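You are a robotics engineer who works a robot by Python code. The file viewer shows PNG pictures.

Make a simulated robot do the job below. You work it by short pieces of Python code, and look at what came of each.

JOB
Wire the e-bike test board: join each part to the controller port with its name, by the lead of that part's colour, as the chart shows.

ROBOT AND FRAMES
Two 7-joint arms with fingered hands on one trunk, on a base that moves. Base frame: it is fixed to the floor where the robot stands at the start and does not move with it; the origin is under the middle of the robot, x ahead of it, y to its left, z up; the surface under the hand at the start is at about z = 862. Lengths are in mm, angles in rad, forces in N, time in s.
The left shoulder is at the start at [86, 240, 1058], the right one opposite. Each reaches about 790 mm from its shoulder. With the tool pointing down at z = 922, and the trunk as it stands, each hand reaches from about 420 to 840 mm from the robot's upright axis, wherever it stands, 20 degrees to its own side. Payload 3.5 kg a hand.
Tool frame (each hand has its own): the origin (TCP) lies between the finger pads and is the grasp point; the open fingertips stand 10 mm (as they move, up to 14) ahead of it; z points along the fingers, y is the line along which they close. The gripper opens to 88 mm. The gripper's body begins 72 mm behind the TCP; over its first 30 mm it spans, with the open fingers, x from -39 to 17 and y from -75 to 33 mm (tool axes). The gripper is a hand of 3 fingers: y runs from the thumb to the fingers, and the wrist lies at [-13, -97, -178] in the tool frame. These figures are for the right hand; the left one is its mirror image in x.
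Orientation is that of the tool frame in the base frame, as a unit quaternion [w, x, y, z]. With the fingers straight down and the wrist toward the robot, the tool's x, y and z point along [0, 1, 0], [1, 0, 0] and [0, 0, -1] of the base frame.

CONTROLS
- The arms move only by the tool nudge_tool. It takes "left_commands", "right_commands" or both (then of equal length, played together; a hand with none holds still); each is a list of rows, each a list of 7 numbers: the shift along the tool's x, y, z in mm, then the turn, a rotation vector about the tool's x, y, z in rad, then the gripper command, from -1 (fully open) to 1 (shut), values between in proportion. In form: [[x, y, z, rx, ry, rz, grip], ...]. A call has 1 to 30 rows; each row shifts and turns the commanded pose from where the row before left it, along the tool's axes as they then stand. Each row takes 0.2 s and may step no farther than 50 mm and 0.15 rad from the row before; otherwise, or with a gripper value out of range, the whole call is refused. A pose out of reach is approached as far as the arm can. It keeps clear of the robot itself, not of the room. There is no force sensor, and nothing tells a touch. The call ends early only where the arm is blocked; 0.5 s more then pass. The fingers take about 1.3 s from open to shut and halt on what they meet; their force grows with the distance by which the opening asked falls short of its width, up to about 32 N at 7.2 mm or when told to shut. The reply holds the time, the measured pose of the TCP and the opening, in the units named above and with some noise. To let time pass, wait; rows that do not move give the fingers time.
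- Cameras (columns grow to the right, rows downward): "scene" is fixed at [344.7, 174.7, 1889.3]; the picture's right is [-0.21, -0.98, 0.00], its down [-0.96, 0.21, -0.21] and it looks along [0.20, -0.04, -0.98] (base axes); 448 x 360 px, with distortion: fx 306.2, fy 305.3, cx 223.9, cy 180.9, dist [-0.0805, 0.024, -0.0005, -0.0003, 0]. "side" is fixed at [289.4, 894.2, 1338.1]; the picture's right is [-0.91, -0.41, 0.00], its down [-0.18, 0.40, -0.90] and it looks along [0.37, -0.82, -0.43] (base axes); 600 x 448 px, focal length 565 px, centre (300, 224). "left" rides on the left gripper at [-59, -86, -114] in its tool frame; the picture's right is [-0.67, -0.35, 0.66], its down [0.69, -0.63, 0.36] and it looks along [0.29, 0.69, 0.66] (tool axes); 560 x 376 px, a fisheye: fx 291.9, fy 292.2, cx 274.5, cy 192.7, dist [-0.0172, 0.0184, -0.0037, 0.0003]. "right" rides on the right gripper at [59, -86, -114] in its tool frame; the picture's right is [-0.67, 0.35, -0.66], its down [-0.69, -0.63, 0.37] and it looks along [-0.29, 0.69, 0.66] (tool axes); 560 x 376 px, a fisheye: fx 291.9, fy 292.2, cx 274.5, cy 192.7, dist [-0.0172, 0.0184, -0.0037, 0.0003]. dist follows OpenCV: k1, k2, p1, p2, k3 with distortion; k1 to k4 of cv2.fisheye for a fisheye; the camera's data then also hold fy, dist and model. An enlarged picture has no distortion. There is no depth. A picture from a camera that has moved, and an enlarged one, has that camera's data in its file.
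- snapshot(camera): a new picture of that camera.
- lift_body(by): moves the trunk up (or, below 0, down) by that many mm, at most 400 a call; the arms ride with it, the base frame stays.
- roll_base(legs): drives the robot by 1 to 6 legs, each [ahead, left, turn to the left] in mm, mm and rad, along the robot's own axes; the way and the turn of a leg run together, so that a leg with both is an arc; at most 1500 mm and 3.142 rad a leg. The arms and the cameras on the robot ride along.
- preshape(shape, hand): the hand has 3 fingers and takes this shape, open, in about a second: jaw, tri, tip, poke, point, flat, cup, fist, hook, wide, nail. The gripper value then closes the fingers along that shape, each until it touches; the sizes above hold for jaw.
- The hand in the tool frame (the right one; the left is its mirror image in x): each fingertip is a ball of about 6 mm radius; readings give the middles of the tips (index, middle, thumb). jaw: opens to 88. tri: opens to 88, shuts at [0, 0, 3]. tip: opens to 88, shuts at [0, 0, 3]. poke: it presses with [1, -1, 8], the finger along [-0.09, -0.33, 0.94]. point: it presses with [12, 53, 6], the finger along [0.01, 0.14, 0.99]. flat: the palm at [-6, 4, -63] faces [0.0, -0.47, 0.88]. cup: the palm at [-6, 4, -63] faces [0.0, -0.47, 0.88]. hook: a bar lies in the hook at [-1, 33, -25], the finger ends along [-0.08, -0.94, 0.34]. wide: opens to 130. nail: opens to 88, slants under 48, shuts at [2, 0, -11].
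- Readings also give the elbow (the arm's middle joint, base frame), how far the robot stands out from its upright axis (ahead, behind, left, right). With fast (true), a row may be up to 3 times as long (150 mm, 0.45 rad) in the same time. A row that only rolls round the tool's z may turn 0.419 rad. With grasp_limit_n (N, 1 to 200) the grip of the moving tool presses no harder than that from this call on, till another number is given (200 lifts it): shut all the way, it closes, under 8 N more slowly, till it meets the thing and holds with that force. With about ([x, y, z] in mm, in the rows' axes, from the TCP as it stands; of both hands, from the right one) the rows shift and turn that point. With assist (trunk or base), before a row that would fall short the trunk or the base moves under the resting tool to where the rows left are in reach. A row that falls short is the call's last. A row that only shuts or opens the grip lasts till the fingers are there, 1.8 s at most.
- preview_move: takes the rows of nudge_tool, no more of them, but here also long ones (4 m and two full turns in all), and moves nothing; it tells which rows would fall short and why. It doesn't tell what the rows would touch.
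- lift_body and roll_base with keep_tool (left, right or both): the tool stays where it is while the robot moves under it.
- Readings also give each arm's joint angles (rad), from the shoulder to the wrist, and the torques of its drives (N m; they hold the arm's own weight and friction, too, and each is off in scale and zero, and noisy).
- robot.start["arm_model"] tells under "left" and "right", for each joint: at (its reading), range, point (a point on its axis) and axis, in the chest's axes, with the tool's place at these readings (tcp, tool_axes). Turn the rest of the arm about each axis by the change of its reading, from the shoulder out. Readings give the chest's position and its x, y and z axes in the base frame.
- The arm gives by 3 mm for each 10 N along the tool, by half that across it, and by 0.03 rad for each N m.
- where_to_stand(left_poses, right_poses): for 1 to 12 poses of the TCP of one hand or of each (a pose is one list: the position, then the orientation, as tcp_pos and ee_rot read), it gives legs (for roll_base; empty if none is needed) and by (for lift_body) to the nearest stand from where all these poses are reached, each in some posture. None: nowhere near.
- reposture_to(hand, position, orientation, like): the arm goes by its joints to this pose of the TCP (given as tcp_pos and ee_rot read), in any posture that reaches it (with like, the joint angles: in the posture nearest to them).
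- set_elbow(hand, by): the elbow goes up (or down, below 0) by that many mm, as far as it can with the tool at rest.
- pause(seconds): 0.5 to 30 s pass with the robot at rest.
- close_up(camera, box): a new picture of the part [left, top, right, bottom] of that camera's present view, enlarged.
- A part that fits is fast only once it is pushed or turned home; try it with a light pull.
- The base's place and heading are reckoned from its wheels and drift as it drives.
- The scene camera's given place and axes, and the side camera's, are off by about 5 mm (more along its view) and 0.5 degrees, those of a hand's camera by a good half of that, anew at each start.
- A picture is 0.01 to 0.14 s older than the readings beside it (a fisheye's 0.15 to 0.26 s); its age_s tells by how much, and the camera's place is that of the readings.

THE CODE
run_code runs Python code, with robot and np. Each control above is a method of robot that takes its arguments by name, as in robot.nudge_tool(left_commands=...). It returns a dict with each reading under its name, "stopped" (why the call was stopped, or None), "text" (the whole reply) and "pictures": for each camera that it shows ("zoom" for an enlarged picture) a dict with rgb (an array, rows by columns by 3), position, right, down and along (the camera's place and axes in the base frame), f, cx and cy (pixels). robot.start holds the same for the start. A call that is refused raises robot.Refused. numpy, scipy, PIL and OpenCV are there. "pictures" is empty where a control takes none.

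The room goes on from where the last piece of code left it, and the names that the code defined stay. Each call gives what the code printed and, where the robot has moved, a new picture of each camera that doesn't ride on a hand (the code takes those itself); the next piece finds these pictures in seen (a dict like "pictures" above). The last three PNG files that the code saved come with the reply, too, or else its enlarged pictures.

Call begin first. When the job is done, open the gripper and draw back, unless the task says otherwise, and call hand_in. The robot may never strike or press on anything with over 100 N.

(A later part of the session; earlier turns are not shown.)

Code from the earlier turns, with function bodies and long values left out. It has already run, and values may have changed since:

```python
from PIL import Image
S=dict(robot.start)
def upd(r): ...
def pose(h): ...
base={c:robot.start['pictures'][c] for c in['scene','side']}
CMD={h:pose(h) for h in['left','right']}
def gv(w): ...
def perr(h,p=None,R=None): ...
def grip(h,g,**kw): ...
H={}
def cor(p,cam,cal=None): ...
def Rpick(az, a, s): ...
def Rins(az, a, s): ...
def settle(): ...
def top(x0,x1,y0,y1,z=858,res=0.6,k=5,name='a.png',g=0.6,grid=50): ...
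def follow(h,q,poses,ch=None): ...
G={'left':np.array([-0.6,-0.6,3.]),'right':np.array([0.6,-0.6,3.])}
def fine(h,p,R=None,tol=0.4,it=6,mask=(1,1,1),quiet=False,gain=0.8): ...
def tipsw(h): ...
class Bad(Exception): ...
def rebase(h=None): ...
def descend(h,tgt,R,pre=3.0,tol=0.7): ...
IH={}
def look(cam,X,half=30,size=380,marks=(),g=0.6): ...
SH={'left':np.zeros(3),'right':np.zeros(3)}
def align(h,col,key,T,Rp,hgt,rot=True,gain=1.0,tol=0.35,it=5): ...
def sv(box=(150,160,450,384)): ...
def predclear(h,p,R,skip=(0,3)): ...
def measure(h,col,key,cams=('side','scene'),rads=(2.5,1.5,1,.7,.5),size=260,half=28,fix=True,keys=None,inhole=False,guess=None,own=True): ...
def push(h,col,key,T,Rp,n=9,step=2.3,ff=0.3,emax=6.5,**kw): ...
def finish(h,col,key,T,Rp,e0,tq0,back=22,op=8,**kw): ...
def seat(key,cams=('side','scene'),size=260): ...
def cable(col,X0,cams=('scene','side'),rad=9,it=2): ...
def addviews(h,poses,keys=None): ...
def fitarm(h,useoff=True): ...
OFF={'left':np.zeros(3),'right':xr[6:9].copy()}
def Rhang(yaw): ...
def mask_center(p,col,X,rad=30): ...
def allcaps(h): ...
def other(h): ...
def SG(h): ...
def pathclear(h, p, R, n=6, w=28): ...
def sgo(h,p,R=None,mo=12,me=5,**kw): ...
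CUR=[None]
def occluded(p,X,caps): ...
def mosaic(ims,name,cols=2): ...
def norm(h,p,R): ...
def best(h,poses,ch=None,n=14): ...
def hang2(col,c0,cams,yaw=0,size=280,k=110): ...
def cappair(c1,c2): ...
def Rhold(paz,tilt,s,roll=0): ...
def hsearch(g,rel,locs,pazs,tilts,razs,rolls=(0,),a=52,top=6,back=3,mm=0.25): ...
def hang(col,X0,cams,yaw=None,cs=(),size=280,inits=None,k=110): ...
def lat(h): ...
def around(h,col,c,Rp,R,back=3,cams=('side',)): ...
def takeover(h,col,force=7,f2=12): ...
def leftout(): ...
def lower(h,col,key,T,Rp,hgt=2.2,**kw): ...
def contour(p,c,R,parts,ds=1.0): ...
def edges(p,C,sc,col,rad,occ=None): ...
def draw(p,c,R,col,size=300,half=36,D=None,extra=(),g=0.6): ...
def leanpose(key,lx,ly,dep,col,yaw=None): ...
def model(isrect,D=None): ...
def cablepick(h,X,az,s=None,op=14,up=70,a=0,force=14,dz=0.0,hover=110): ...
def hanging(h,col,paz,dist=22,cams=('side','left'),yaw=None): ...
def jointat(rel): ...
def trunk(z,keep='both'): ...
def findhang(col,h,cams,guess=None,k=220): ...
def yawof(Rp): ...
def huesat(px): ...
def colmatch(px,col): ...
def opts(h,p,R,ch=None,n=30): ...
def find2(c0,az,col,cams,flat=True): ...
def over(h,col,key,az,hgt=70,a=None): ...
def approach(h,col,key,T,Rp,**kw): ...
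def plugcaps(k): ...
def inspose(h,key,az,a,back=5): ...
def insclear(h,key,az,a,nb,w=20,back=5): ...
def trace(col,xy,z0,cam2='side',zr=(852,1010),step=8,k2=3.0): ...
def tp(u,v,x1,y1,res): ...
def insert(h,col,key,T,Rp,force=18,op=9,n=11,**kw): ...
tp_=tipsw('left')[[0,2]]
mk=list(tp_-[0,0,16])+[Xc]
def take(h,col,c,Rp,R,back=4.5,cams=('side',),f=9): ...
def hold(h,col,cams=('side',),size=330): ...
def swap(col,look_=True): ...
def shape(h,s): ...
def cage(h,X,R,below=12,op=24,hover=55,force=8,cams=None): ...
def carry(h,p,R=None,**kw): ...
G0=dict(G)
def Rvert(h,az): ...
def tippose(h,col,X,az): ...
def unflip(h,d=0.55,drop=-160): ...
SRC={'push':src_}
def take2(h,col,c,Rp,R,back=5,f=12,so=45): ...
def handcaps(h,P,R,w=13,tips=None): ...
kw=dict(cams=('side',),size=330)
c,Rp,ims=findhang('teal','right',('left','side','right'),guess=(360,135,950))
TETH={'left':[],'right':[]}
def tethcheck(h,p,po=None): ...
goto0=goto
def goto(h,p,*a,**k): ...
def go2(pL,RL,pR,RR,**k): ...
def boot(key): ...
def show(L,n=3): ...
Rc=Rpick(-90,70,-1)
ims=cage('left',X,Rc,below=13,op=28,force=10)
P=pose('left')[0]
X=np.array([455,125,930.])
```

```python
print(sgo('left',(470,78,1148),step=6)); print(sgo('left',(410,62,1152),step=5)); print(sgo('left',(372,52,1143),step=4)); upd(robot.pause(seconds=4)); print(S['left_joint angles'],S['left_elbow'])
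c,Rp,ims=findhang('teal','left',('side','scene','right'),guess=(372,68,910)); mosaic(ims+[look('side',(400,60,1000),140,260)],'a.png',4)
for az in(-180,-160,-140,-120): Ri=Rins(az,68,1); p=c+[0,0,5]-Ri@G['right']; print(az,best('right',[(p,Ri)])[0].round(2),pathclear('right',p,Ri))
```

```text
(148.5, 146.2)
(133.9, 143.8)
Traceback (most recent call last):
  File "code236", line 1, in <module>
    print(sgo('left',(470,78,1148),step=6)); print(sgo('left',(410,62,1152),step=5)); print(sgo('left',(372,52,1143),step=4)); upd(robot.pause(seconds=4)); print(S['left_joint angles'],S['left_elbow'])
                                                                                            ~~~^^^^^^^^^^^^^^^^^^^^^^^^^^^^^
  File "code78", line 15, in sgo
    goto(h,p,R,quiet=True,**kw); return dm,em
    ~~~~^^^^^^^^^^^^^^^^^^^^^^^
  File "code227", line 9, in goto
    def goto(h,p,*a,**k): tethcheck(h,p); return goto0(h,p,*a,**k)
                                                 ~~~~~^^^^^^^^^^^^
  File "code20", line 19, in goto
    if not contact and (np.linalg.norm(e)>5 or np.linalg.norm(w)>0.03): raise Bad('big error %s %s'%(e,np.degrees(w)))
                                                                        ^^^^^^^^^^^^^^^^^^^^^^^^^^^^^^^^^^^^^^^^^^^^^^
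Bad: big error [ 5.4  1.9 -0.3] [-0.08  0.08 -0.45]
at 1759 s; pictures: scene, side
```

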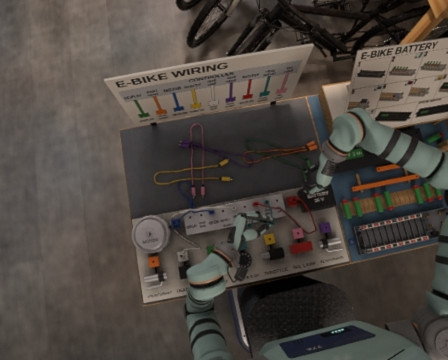

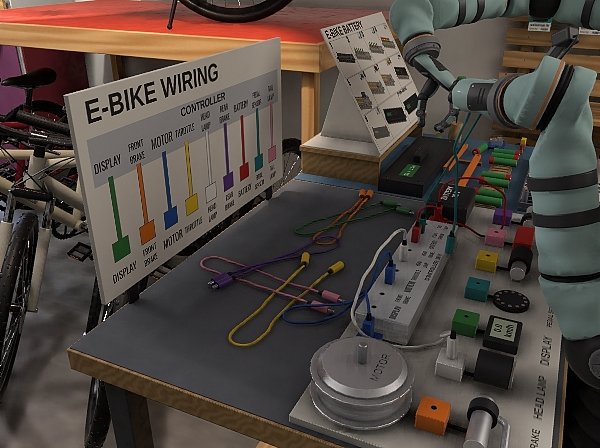

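```python
print(S['left_joint angles'],S['left_elbow'],S['left_joint torques']); rebase('left')
goto('left',CMD['left'][0]+[4,0,-4],quiet=True); upd(robot.pause(seconds=3)); print(perr('left')[0])
c,Rp,ims=findhang('teal','left',('side','scene','right'),guess=(380,68,910)); mosaic(ims+[look('side',(400,60,1000),140,260)]+seat('c_teal'),'a.png',6)
for az in(-180,-160,-140,-120): Ri=Rins(az,68,1); p=c+[0,0,5]-Ri@G['right']; print(az,best('right',[(p,Ri)])[0].round(2),pathclear('right',p,Ri))
```

```text
[0.435, 0.187, -0.002, 2.517, 1.431, -1.829, 1.843] [174.5, 284.8, 934.3] [10.6, 1.68, 0.86, 2.07, 0.03, 0.43, 0.08]
[-2.  -1.3  1.2]
rough [380.4  69.  914.4] [1.6 7.7 8.3]
hang [382.   65.3 913.1] lean [-0.6  3. ] yaw 0.0 ['113/148', '8/94', '16/131'] [array([2. , 1.3, 0.4])]
c_teal shoulder-hole [-0.01  0.08  0.6 ] lean [ 2.6 -1.5] ['67/142', '31/92']
-180 [0.12] (50.1, 19.2)
-160 [0.59] (50.9, 22.2)
-140 [0.75] (49.4, 26.3)
-120 [0.91] (49.3, 30.5)
at 1770 s; pictures: scene, side, a.png
```

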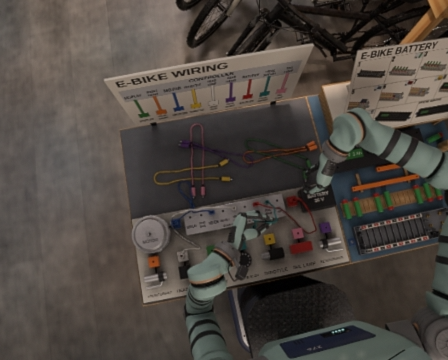

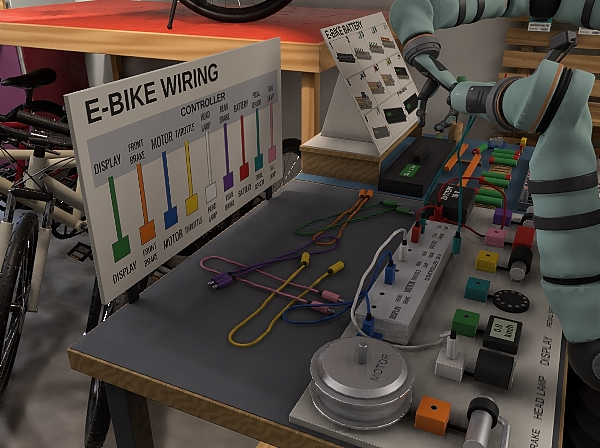

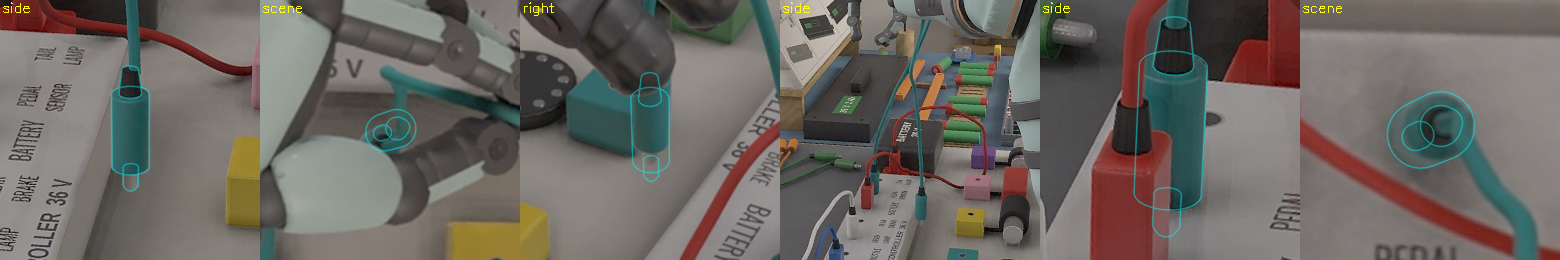

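```python
o=cor(base['side'],'side')['position']; u=(o-c)/np.linalg.norm(o-c)
c,Rp,ims=hang('teal',c+4*u,('side','right'),inits=[c+t*u for t in(2,4,6,8)],size=260)
R=Rins(-150,68,1); grip('right',gv(26))
print(sgo('right',(350,-110,1070),R)); print(sgo('right',(335,10,1000),R,step=15))
ims+=take2('right','teal',c,Rp,R,f=10,so=42); mosaic(ims+[look('side',c,40,280)],'a.png',5)
```

```text
hang [381.3  74.2 916.2] lean [-0.5  2.4] yaw 0.0 ['102/147', '56/132'] [array([-0.9, -1.1, -0.7])]
(116.6, 94.7)
(67.7, 93.3)
(59.4, 20.9)
in tool [ 0.1  2.3 11.3] a=65.0 side=-2.7 tip [ 9.5  1.3 31.6] ['94/141'] w 26.2 | world dir [-0.02 -0.07 -1.  ]
lat [3.  7.7 1.5]
in tool [-0.6  3.4 10.4] a=76.4 side=-1.9 tip [ 4.7  2.6 32.1] ['50/133'] w 6.3 | world dir [ 0.14  0.05 -0.99]
w 7.4 6.3 lat [1.9 7.1 2.6] [[6.7, 8.8, 2.6], [-6.7, 8.9, 2.4], [0.0, -9.2, 1.3]] [1.532, 0.623, -1.648, 1.862, -1.754, 0.529, 2.285]
at 1790 s; pictures: scene, side, a.png
```

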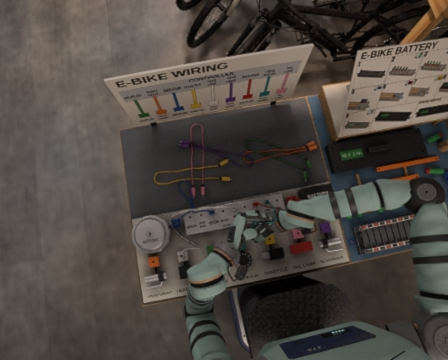

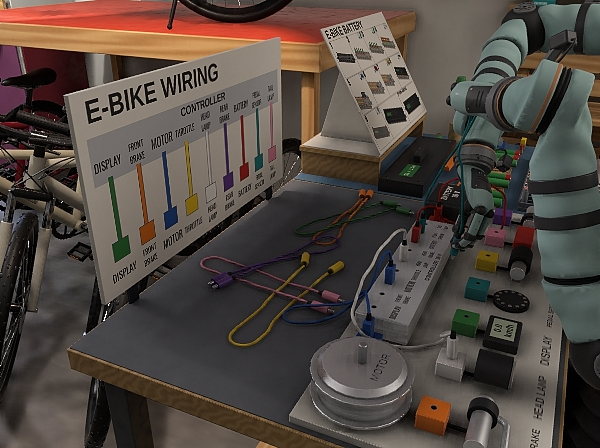

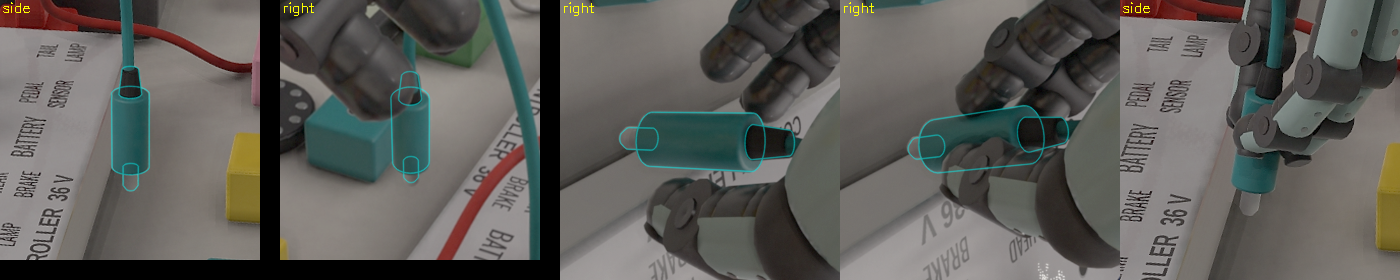

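```python
TETH['left']=[(boot('c_teal'),238),('other',228)]
print(sgo('left',(430,85,1125),step=8)); print(sgo('left',(505,125,1040),Rpick(-90,45,-1),step=8))
TETH['left']=[]; grip('left',gv(55)); settle()
print(sgo('left',(515,150,1090),Rpick(-90,20,-1),step=10)); print(sgo('left',(520,300,1150),Rpick(60,0,1))); print(sgo('left',(520,430,1170),Rpick(20,15,1)))
print(S['right_grip_width'],S['right_fingertips'])
top(280,620,-100,300,z=930,res=0.7); Image.fromarray(sv((310,150,530,320))).save('b.png')
```

```text
(48.8, 42.4)
(65.0, 34.1)
(115.8, 37.8)
(167.1, 102.8)
Traceback (most recent call last):
  File "code239", line 4, in <module>
    print(sgo('left',(515,150,1090),Rpick(-90,20,-1),step=10)); print(sgo('left',(520,300,1150),Rpick(60,0,1))); print(sgo('left',(520,430,1170),Rpick(20,15,1)))
                                                                                                                       ~~~^^^^^^^^^^^^^^^^^^^^^^^^^^^^^^^^^^^^^^
  File "code78", line 15, in sgo
    goto(h,p,R,quiet=True,**kw); return dm,em
    ~~~~^^^^^^^^^^^^^^^^^^^^^^^
  File "code227", line 9, in goto
    def goto(h,p,*a,**k): tethcheck(h,p); return goto0(h,p,*a,**k)
                                                 ~~~~~^^^^^^^^^^^^
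  File "code20", line 19, in goto
    if not contact and (np.linalg.norm(e)>5 or np.linalg.norm(w)>0.03): raise Bad('big error %s %s'%(e,np.degrees(w)))
                                                                        ^^^^^^^^^^^^^^^^^^^^^^^^^^^^^^^^^^^^^^^^^^^^^^
Bad: big error [-4.8  1.5  1.1] [-0.03  0.05  0.44]
at 1804 s; pictures: scene, side
```

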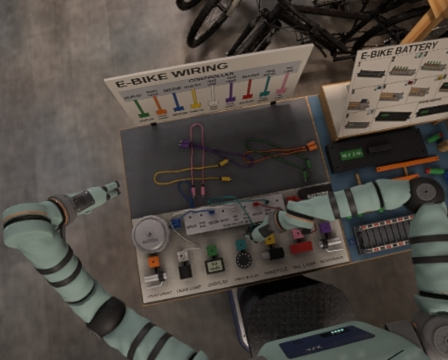

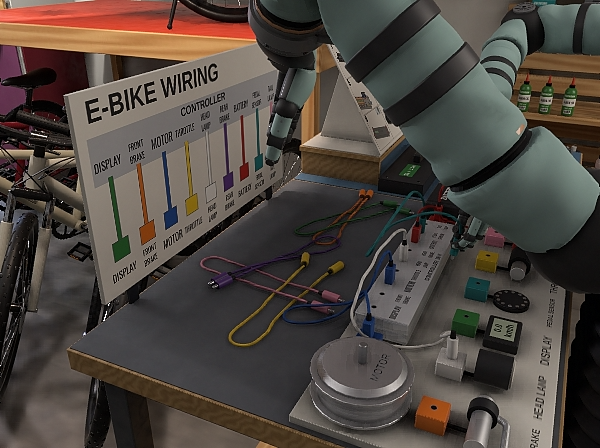

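```python
def goto(h,p,*a,**k):
    tethcheck(h,p)
    try: return goto0(h,p,*a,**k)
    except Bad as ex:
        if not str(ex).startswith('big error'): raise
        settle(); e,w=perr(h)
        if np.linalg.norm(e)>6 or np.linalg.norm(w)>0.03: raise
        return True
settle(); print(perr('left')[0],S['left_joint angles']); upd(robot.set_elbow(hand='left',by=260)); print(S['left_joint angles'],S['left_elbow'])
print(S['right_grip_width'],S['right_fingertips']); i0=hold('right','teal',size=260)
p,R=tippose('right','teal',H['p_teal']+[10,-15,30],-105); print(follow('right',S['right_joint angles'],[(p,R)])[0][:3])
top(280,620,-100,300,z=930,res=0.7); mosaic(i0,'b.png',2)
```

```text
[-4.7  1.4  1.2] [0.939, 1.047, 0.175, 1.325, 2.363, -2.431, -0.124]
[1.927, 1.632, -1.796, 1.356, 2.845, -1.367, -0.963] [157.7, 499.7, 1325.3]
6.8 [[6.6, 7.3, 2.7], [-8.1, 8.8, 3.5], [0.1, -8.9, 1.9]]
hold [382.1  80.1 913.3] a=76 side=-3 lat [2.  6.9 2.4] tips along [-5.9 -7.4] radial [ 9.7 12.8] opp 101 w 6.8 ['69/134', '24/145'] sh [ 0.2  0.8 -0.6]
(np.float64(0.7184779246586128), np.float64(3.590743982448511e-13), array([ 1.59,  0.35, -1.54,  1.4 , -1.19,  1.35,  0.89]))
at 1807 s; pictures: scene, side, a.png, b.png
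```

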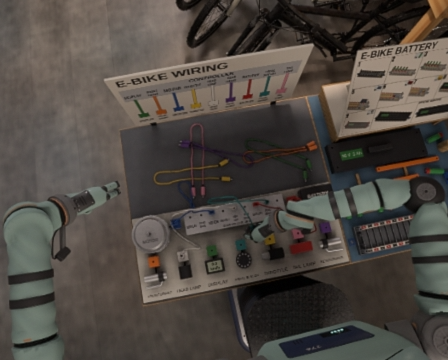

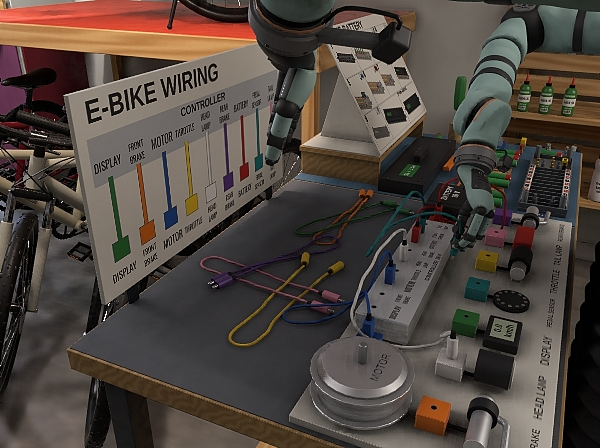

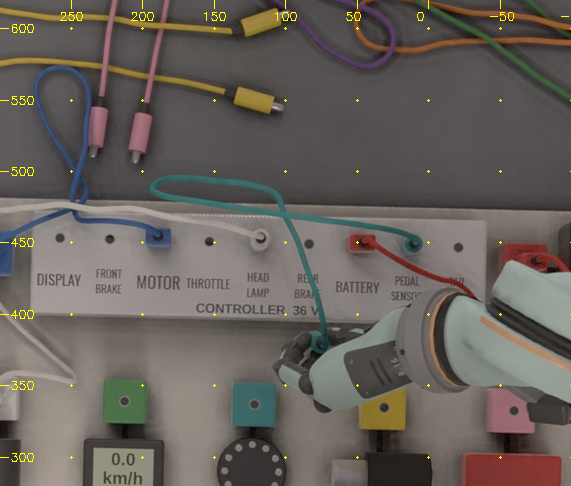

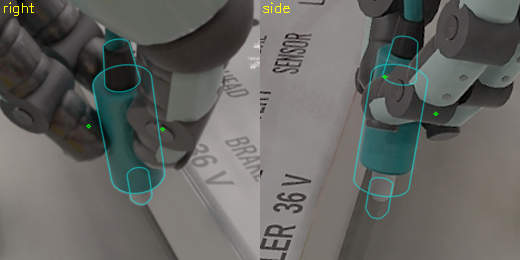

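```python
IH['right']=(np.array([0.0,2.5,9.5]),IH['right'][1]); SH['right']=OFF['right'].copy()
p,R=tippose('right','teal',(370,85,920),-130); print(carry('right',p,R,step=6,astep=0.05))
p,R=tippose('right','teal',H['p_teal']+[0,0,25],-105); print(carry('right',p,R,step=6,astep=0.05),S['right_joint angles']); settle(); CUR[0]='p_teal'
i0=hold('right','teal',size=330); T,Rp,ims=measure('right','teal','p_teal',**kw); mosaic(i0+ims,'a.png',4); print(S['right_fingertips'])
```

```text
(314.9, 32.4)
(286.2, 33.8) [1.569, 0.318, -1.518, 1.41, -1.223, 1.318, 0.941]
hold [337.5 117.7 933.9] a=81 side=-1 lat [0.7 3.9 0.6] tips along [-2.9 -4.8] radial [10.6 10.4] opp 115 w 6.5 ['57/130', '109/149'] sh [0.8 0.8 0.3]
tip [ 0.6  1.2 27.1] lean [-1.   5.9] 57/130 110/149 a=82 ct [-0.3  1.   6.4] sh [0.4 1.8 0.2][3] w 6.5 err [ 0.3 -0.8 -0.7] tq 11.5
[[7.9, 7.1, 2.8], [-8.1, 8.8, 3.5], [0.1, -8.9, 1.9]]
at 1812 s; pictures: scene, side, a.png
```

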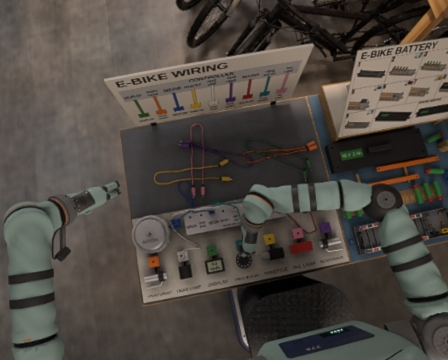

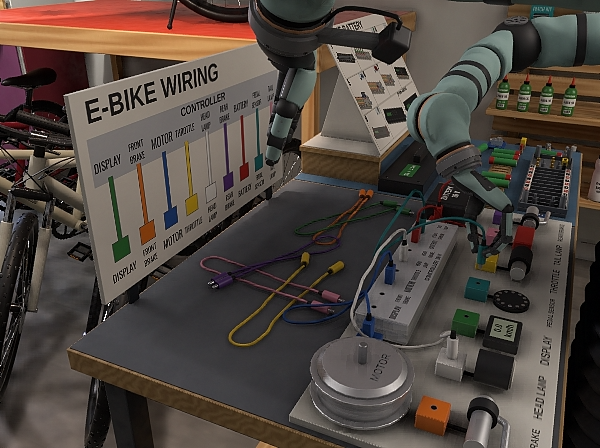

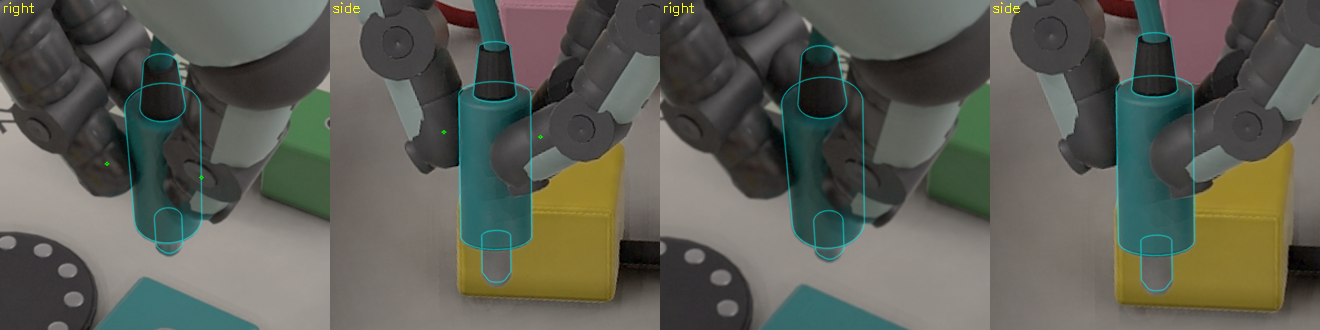

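```python
def push2(h,col,key,T,Rp,**k):
    # as push, but stops if the plug leaves the grip
    return push(h,col,key,T,Rp,**k)
SRC['push']=SRC['push'].replace("        if dep>full-0.45","        tp_=np.array(S[h+'_fingertips'])\n        if SHAPE[h]=='tri' and (tp_[:2,1].min()<0.5 or min(int(i.split('/')[0]) for i in LAST['info'])<12): print('grip or fit doubtful',tp_.tolist()); break\n        if dep>full-0.45"); exec(SRC['push'])
align('right','teal','p_teal',T,Rp,7); T,Rp,i1=measure('right','teal','p_teal',**kw)
T,Rp=lower('right','teal','p_teal',T,Rp,**kw); T,Rp,i2=measure('right','teal','p_teal',**kw)
assert np.linalg.norm((T-H['p_teal'])[:2])<1.5 and np.linalg.norm(Rp[:2,0])<0.07
ok,T,Rp,ims=insert('right','teal','p_teal',T,Rp,force=12,op=10,**kw); mosaic(i2+ims,'a.png',6); print(S['right_fingertips'])
```

```text
tip [0.6 0.  7.6] lean [0.1 0.4] 49/130 110/146 a=82 ct [-0.3  2.7  6.8] sh [2.1 1.2 0.9][3] w 6.5 err [ 1.4 -0.1 -1.5] tq 11.7
tip [ 0.2 -0.3  2.6] lean [-0.3  0.8] 44/130 110/144 a=82 ct [-1.   1.5  5.3] sh [ 0.5  1.5 -0.6][2] w 6.9 err [ 2.  -1.1 -1.2] tq 11.5
tip [ 0.2 -0.4  2.6] lean [-0.2  0.6] 44/130 105/144 a=82 ct [-1.   1.4  5.3] sh [ 0.5  1.5 -0.6][2] w 6.9 err [ 2.  -1.1 -1.2] tq 11.5
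tip [-0.2  1.2 -0.4] lean [-1.8  1.9] 43/129 103/147 a=83 ct [-0.2  1.8  7.3] sh [1.3 1.3 1.1][2] w 6.6 err [ 2.   0.2 -0.3] tq 10.8
tip [-0.  -0.2 -1.2] lean [-0.4  2.2] 43/129 98/148 a=83 ct [0.2 1.7 6.3] sh [1.2 1.  0.9][] w 6.3 err [ 1.6  0.5 -0.3] tq 10.5
tip [-0.1  0.  -2.3] lean [-0.2  1.4] 38/128 92/148 a=83 ct [-2.6  1.5  6.5] sh [0.4 0.  0.4][] w 6.3 err [ 1.4 -1.3  1.1] tq 10.3
tip [-0.   0.1 -3.6] lean [-0.1  2.1] 40/129 84/148 a=83 ct [-1.   1.8  6.1] sh [-0.3 -0.5  0.4][] w 6.3 err [ 2.8 -0.   2. ] tq 9.8
tip [ 0.   0.1 -5. ] lean [1.9 1.7] 43/130 77/148 a=83 ct [-0.6  3.9  5.3] sh [ 1.9 -0.  -0.4][] w 6.9 err [ 2.1 -1.   3. ] tq 8.9
tip [-0.2  0.3 -8.6] lean [-1.6  2.4] 12/126 75/147 a=83 ct [1.2 5.3 3.4] sh [ 4.7  0.1 -2. ][] w 7.1 err [1.8 0.1 1.6] tq 9.6
depth 8.6 of 8.5
pull test: tip [-0.1  0.3 -9.9] lean [-0.6  1.8] 26/127 78/148 a=83 ct [1.1 5.5 6.1] sh [ 4.3 -0.3 -2.1][] w 5.5 err [ 2.4 -0.2 -2.3] tq 12.5
ok True ['c_white', 'c_blue', 'p_blue', 'p_white', 'c_red', 'p_red', 'c_teal', 'p_teal']
[[7.2, 16.9, 4.8], [-8.4, 17.1, 2.6], [0.3, -18.8, 3.3]]
at 1836 s; pictures: scene, side, a.png
```

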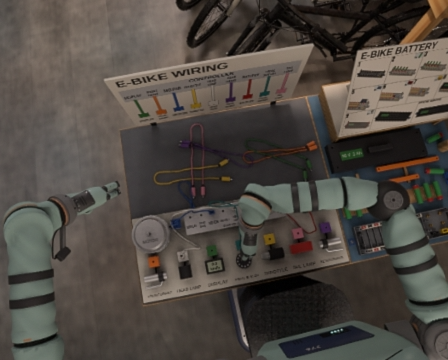

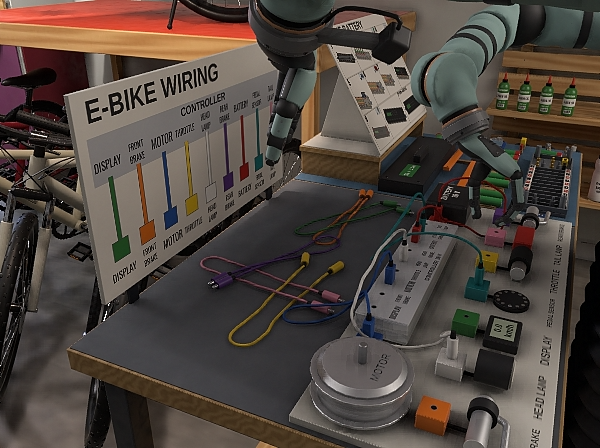

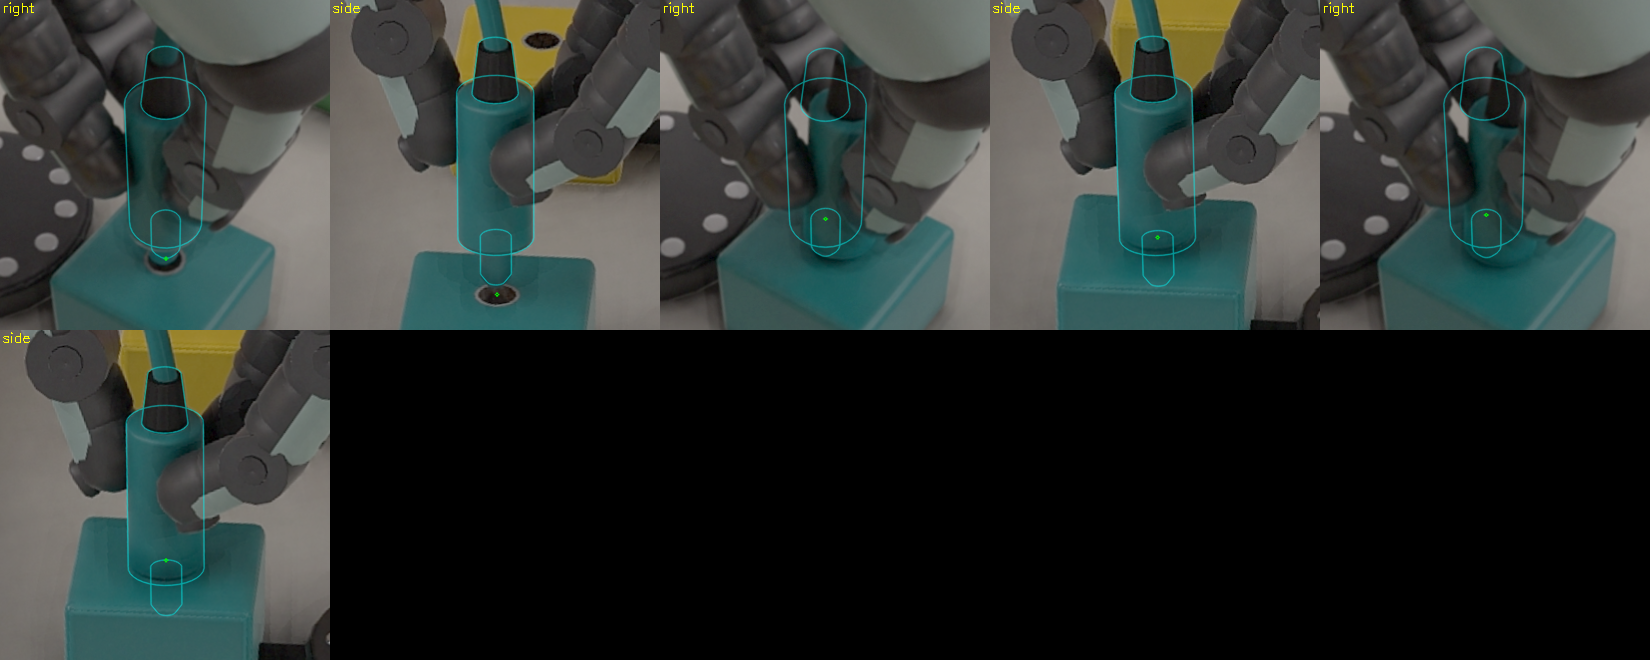

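```python
CUR[0]=None; SH['right']=OFF['right'].copy()
print(sgo('right',(350,20,1070),Rpick(-115,0,1))); print(sgo('right',(390,-260,1160),Rins(-125,60,1)))
mosaic(seat('p_teal')+seat('c_teal')+seat('c_red'),'c.png',6)
top(280,810,-250,390,z=870,res=0.55,k=5); Image.fromarray(sv((190,160,530,400))).save('b.png')
```

```text
(256.3, 59.1)
(309.1, 161.7)
p_teal shoulder-hole [0.05 0.11 0.51] lean [-0.6 -3.9] ['84/143', '29/86']
c_teal shoulder-hole [-0.01  0.13  1.16] lean [ 2.3 -2.4] ['65/141', '21/92']
c_red shoulder-hole [-0.22  0.03  0.22] lean [ 1.4 -0.5] ['89/150', '18/106']
at 1841 s; pictures: scene, side, c.png, a.png, b.png
```

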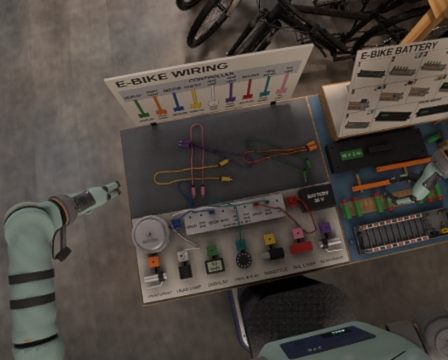

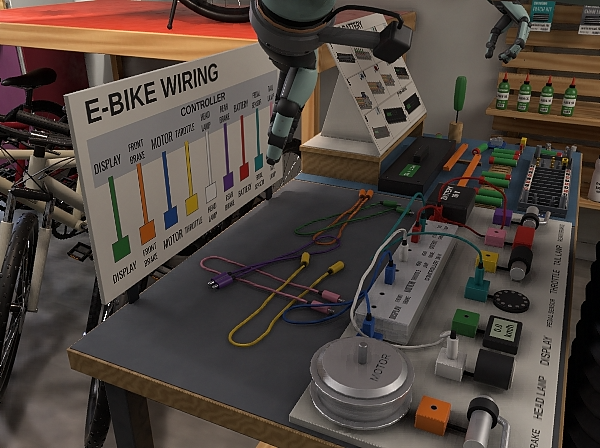

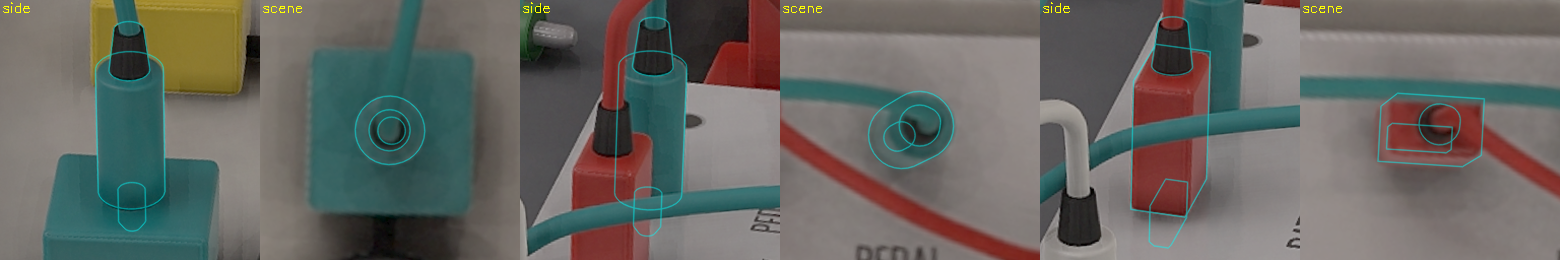

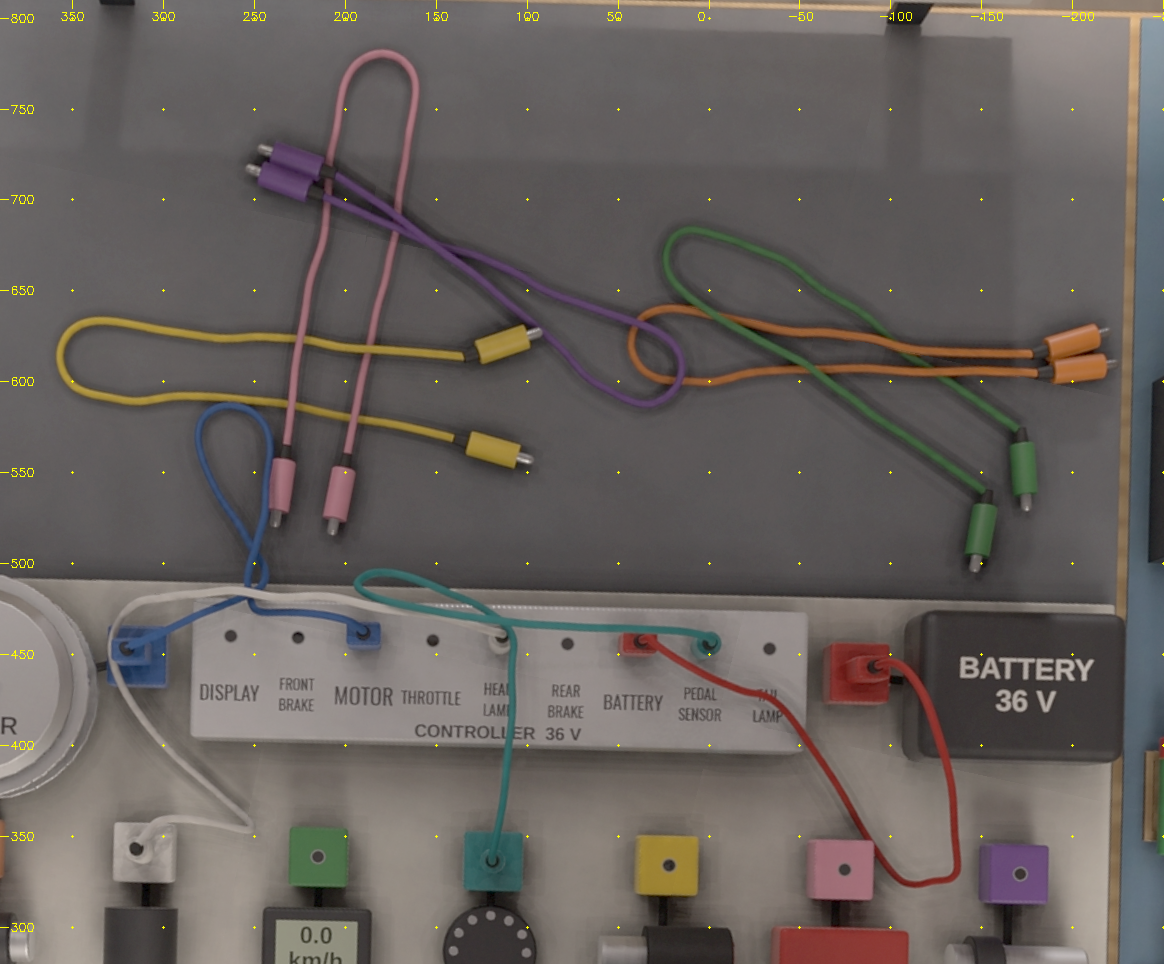

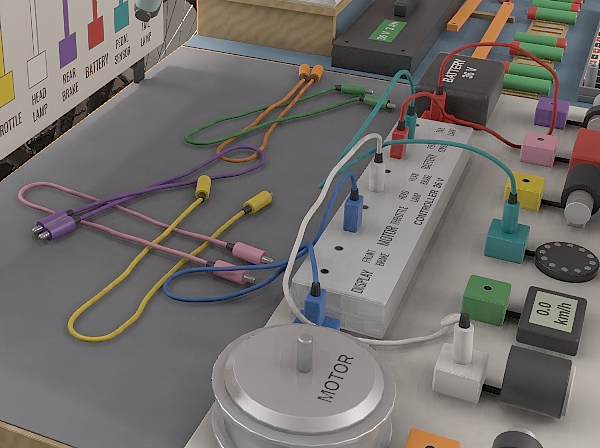

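```python
Xp,d,i0=cable('purple',(617,15,858),('scene','side'),rad=5)
shape('right','tip'); G['right']=G0['right'].copy(); grip('right',gv(10)); trunk(1170)
R=Rpick(180,0,1); tg=np.array([Xp[0],Xp[1],857.3])-R@G['right']-OFF['right']
print(sgo('right',(520,-110,1060),Rpick(-160,0,1))); print(sgo('right',tg+[0,0,70],R),S['right_joint angles'],predclear('right',tg,R))
goto('right',tg+[0,0,16],step=10,quiet=True); fine('right',tg+[0,0,16],tol=0.8,it=3); settle()
X2,d,i1=cable('purple',Xp,('right','side'),rad=5); tp_=tipsw('right')[[0,2]]+OFF['right']; print(tp_.round(1))
mk=list(tp_-[0,0,16]); mosaic(i0+i1+[look('right',Xp,35,300,marks=mk),look('side',Xp,35,300,marks=mk)],'a.png',6)
```

```text
cable [617.2  14.3 857.8] [-0.95 -0.31 -0.03] cond [1.28 0.6 ]
trunk z 1171.0
(355.4, 71.5)
(352.1, 62.3) [1.628, 0.276, -1.517, 0.471, -1.14, 1.339, 1.497] ([(92.8, 'cam', 'ctrl'), (93.1, 'cam', 'batt'), (93.3, 'fore', 'a_p_red')], 0.02, 12.1)
Traceback (most recent call last):
  File "code244", line 5, in <module>
    goto('right',tg+[0,0,16],step=10,quiet=True); fine('right',tg+[0,0,16],tol=0.8,it=3); settle()
    ~~~~^^^^^^^^^^^^^^^^^^^^^^^^^^^^^^^^^^^^^^^^
  File "code240", line 3, in goto
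    try: return goto0(h,p,*a,**k)
                ~~~~~^^^^^^^^^^^^
  File "code20", line 11, in goto
    if not t.startswith('every row'): raise Bad(t)
                                      ^^^^^^^^^^^^
Bad: right hand would fall short: row 5 (row 5: the arm is stretched; short by 10.0 mm and 0.0 rad; the last pose is in reach with the trunk moved by -100.0 mm; with assist the robot looks for a place from which the rows are in reach)
right fingertips at the last pose, as now bent (base frame): [[615.0, 26.0, 873.0], [623.0, 12.0, 915.0], [616.0, 3.0, 873.0]]
at 1851 s; pictures: scene, side, 3752_zoom.png, 3753_zoom.png
```

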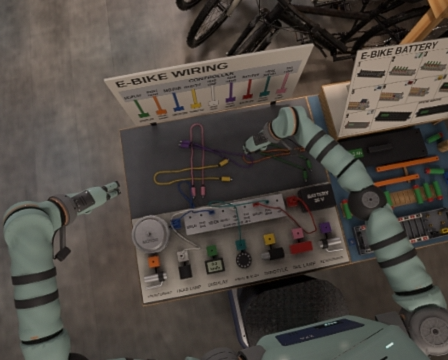

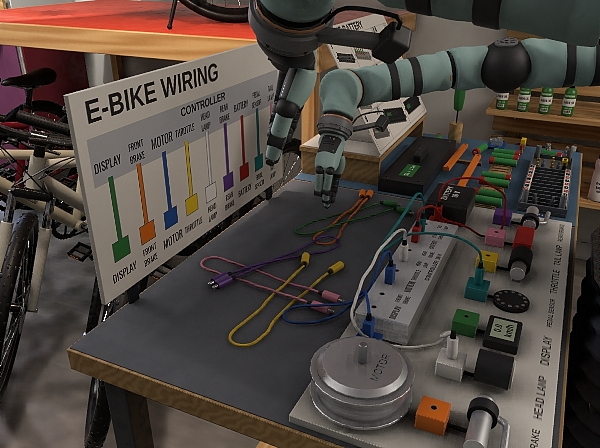

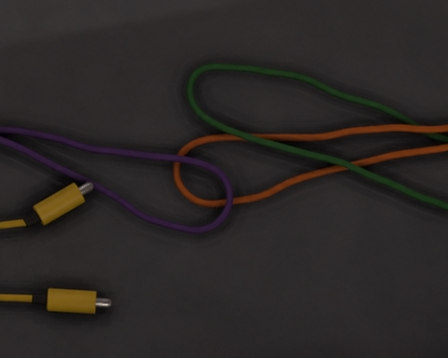

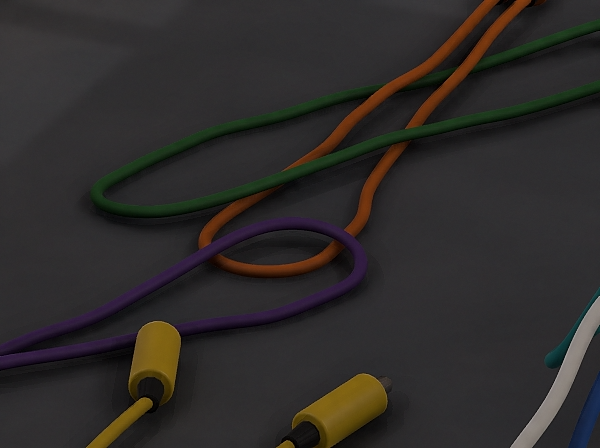

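```python
trunk(1090); print(S['left_joint angles'],S['left_elbow'],S['right_joint angles'])
Xp,d,i0=cable('purple',(622,19,859),('scene','side'),rad=4); azc=np.degrees(np.arctan2(d[1],d[0]))%180+180; print(azc)
R=Rpick(min(azc,205),0,1); tg=np.array([Xp[0],Xp[1],857.3])-R@G['right']-OFF['right']
print(sgo('right',tg+[0,0,60],R),S['right_joint angles'],predclear('right',tg,R))
goto('right',tg+[0,0,16],step=10,quiet=True); fine('right',tg+[0,0,16],tol=0.8,it=3); settle()
X2,d,i1=cable('purple',Xp,('right','side'),rad=4); tp_=tipsw('right')[[0,2]]+OFF['right']; print(tp_.round(1))
mk=list(tp_-[0,0,16]); mosaic(i0+i1+[look('right',Xp,35,300,marks=mk),look('side',Xp,35,300,marks=mk)],'a.png',6)
```

```text
trunk z 1093.2
[2.04, 1.695, -1.377, 1.278, 2.861, -1.829, -0.557] [187.5, 497.0, 1218.5] [1.831, 0.548, -1.506, 0.923, -1.168, 1.255, 1.789]
cable [623.2  17.6 858. ] [-0.79 -0.61  0.01] cond [1.3  0.55]
217.86047187549718
Traceback (most recent call last):
  File "code245", line 4, in <module>
    print(sgo('right',tg+[0,0,60],R),S['right_joint angles'],predclear('right',tg,R))
          ~~~^^^^^^^^^^^^^^^^^^^^^^^
  File "code78", line 15, in sgo
    goto(h,p,R,quiet=True,**kw); return dm,em
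    ~~~~^^^^^^^^^^^^^^^^^^^^^^^
  File "code240", line 3, in goto
    try: return goto0(h,p,*a,**k)
                ~~~~~^^^^^^^^^^^^
  File "code20", line 11, in goto
    if not t.startswith('every row'): raise Bad(t)
                                      ^^^^^^^^^^^^
Bad: right hand would fall short: row 5 (row 5: the arm is stretched; short by 4.0 mm and 0.087 rad; the last pose is in reach with the trunk moved by -50.0 mm; with assist the robot looks for a place from which the rows are in reach)
right fingertips at the last pose, as now bent (base frame): [[616.0, 25.0, 915.0], [629.0, 16.0, 957.0], [627.0, 5.0, 915.0]]
at 1853 s; pictures: scene, side, 3764_zoom.png, 3765_zoom.png
```

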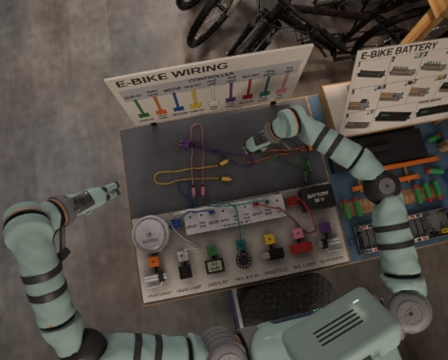

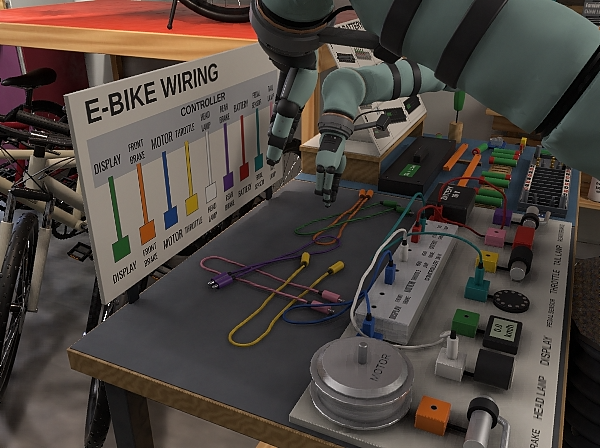

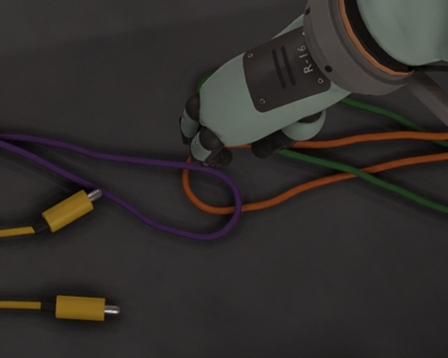

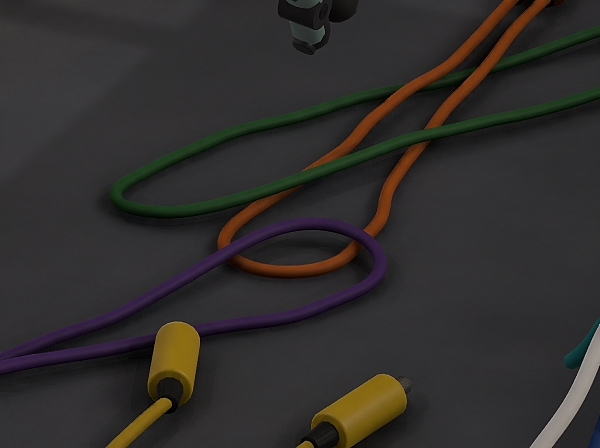

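```python
Xp=np.array([617.2,14.3,857.8]); R=Rpick(190,-20,1); tg=np.array([Xp[0],Xp[1],857.3])-R@G['right']-OFF['right']
print(sgo('right',tg+[0,0,60],R),S['right_joint angles'],predclear('right',tg,R))
goto('right',tg+[0,0,16],step=10,quiet=True); fine('right',tg+[0,0,16],tol=0.8,it=3); settle()
X2,d,i1=cable('purple',Xp,('right','side'),rad=4); tp_=tipsw('right')[[0,2]]+OFF['right']; print(tp_.round(1))
mk=list(tp_-[0,0,16]); mosaic(i1+[look('right',Xp,35,300,marks=mk),look('side',Xp,35,300,marks=mk)],'a.png',6)
```

```text
(355.0, 82.5) [1.773, 0.709, -1.484, 1.288, -1.285, 0.887, 1.801] ([(58.2, 'cam', 'batt'), (65.5, 'cam', 'ctrl'), (74.8, 'cam', 'board')], 1.05, 0.0)
fine [4.0, 1.7, 1.6] [ 1.14 -0.64 -0.06] cmd off [0.62 1.22 2.54]
cable [617.6  13.5 857.5] [0.91 0.4  0.08] cond [1. 1.]
[[615.8  24.7 872.9]
 [619.9   2.7 873.7]]
at 1858 s; pictures: scene, side, a.png
```

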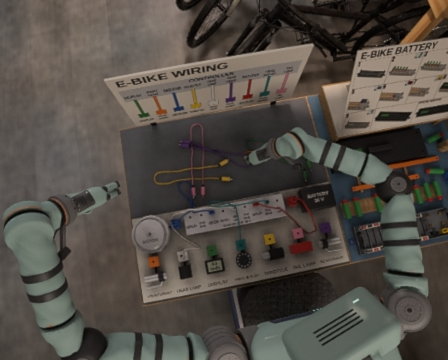

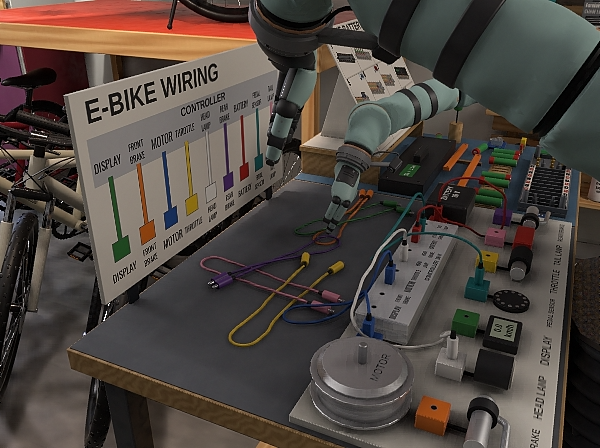

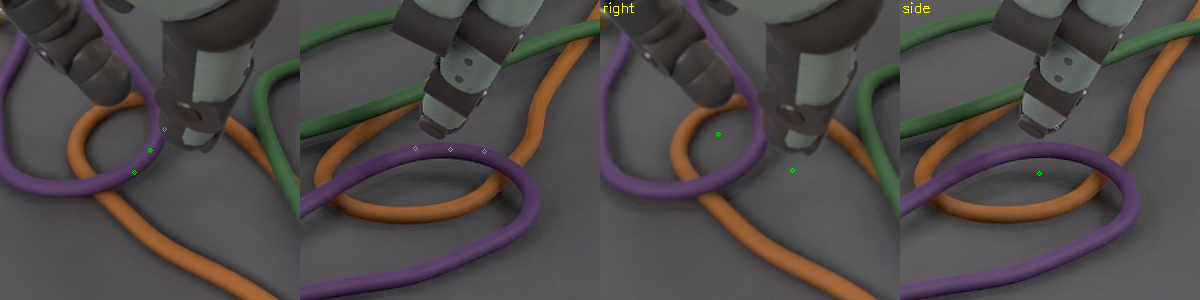

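```python
descend('right',tg+[0,0,-0.8],R,tol=0.9); grip('right',1,grasp_limit_n=12); upd(robot.pause(seconds=1.2)); print(S['right_grip_width']); i1=[look('right',Xp,28,300),look('side',Xp,28,300)]
goto('right',CMD['right'][0]+[0,0,12],step=3,quiet=True); goto('right',CMD['right'][0]+[0,10,60],step=8,quiet=True); settle()
P=pose('right')[0]; mosaic(i1+[look('right',P,35,300),look('side',P-[0,0,20],70,300)],'a.png',4)
```

```text
down: off [-0.7 -0.5  1.8] cmd [-0.5  0.9 -0.9] tips z [857.7 859.4]
0.1
at 1867 s; pictures: scene, side, a.png
```

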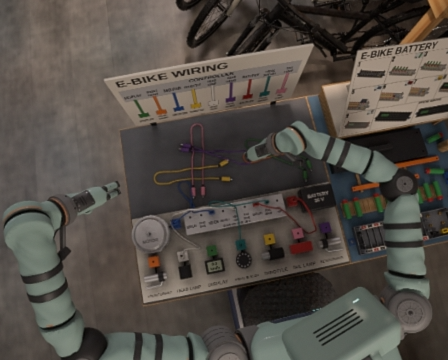

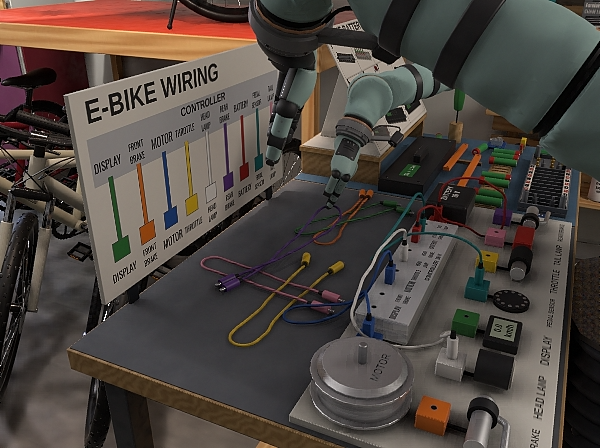

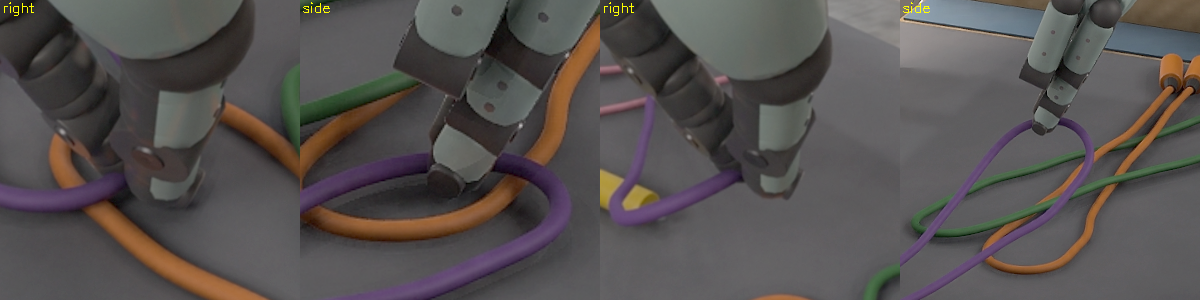

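```python
Rh=Rhold(170,-20,1,-40)
print(sgo('right',(640,70,990),Rhold(178,-20,1,-25),step=8,astep=0.05)); print(sgo('right',(655,130,1070),Rh,step=8,astep=0.05)); settle(); i1=sv((180,120,420,330))
print(sgo('right',(640,110,1135),Rh,step=6)); settle(); print(S['right_joint angles'],S['right_grip_width'])
mosaic([i1,sv((180,80,420,330))],'a.png',2)
```

```text
(332.4, 76.9)
(262.6, 78.9)
(263.3, 94.9)
[1.799, 0.611, -1.072, 1.11, -0.988, 0.717, 1.829] 0.1
at 1878 s; pictures: scene, side, a.png
```

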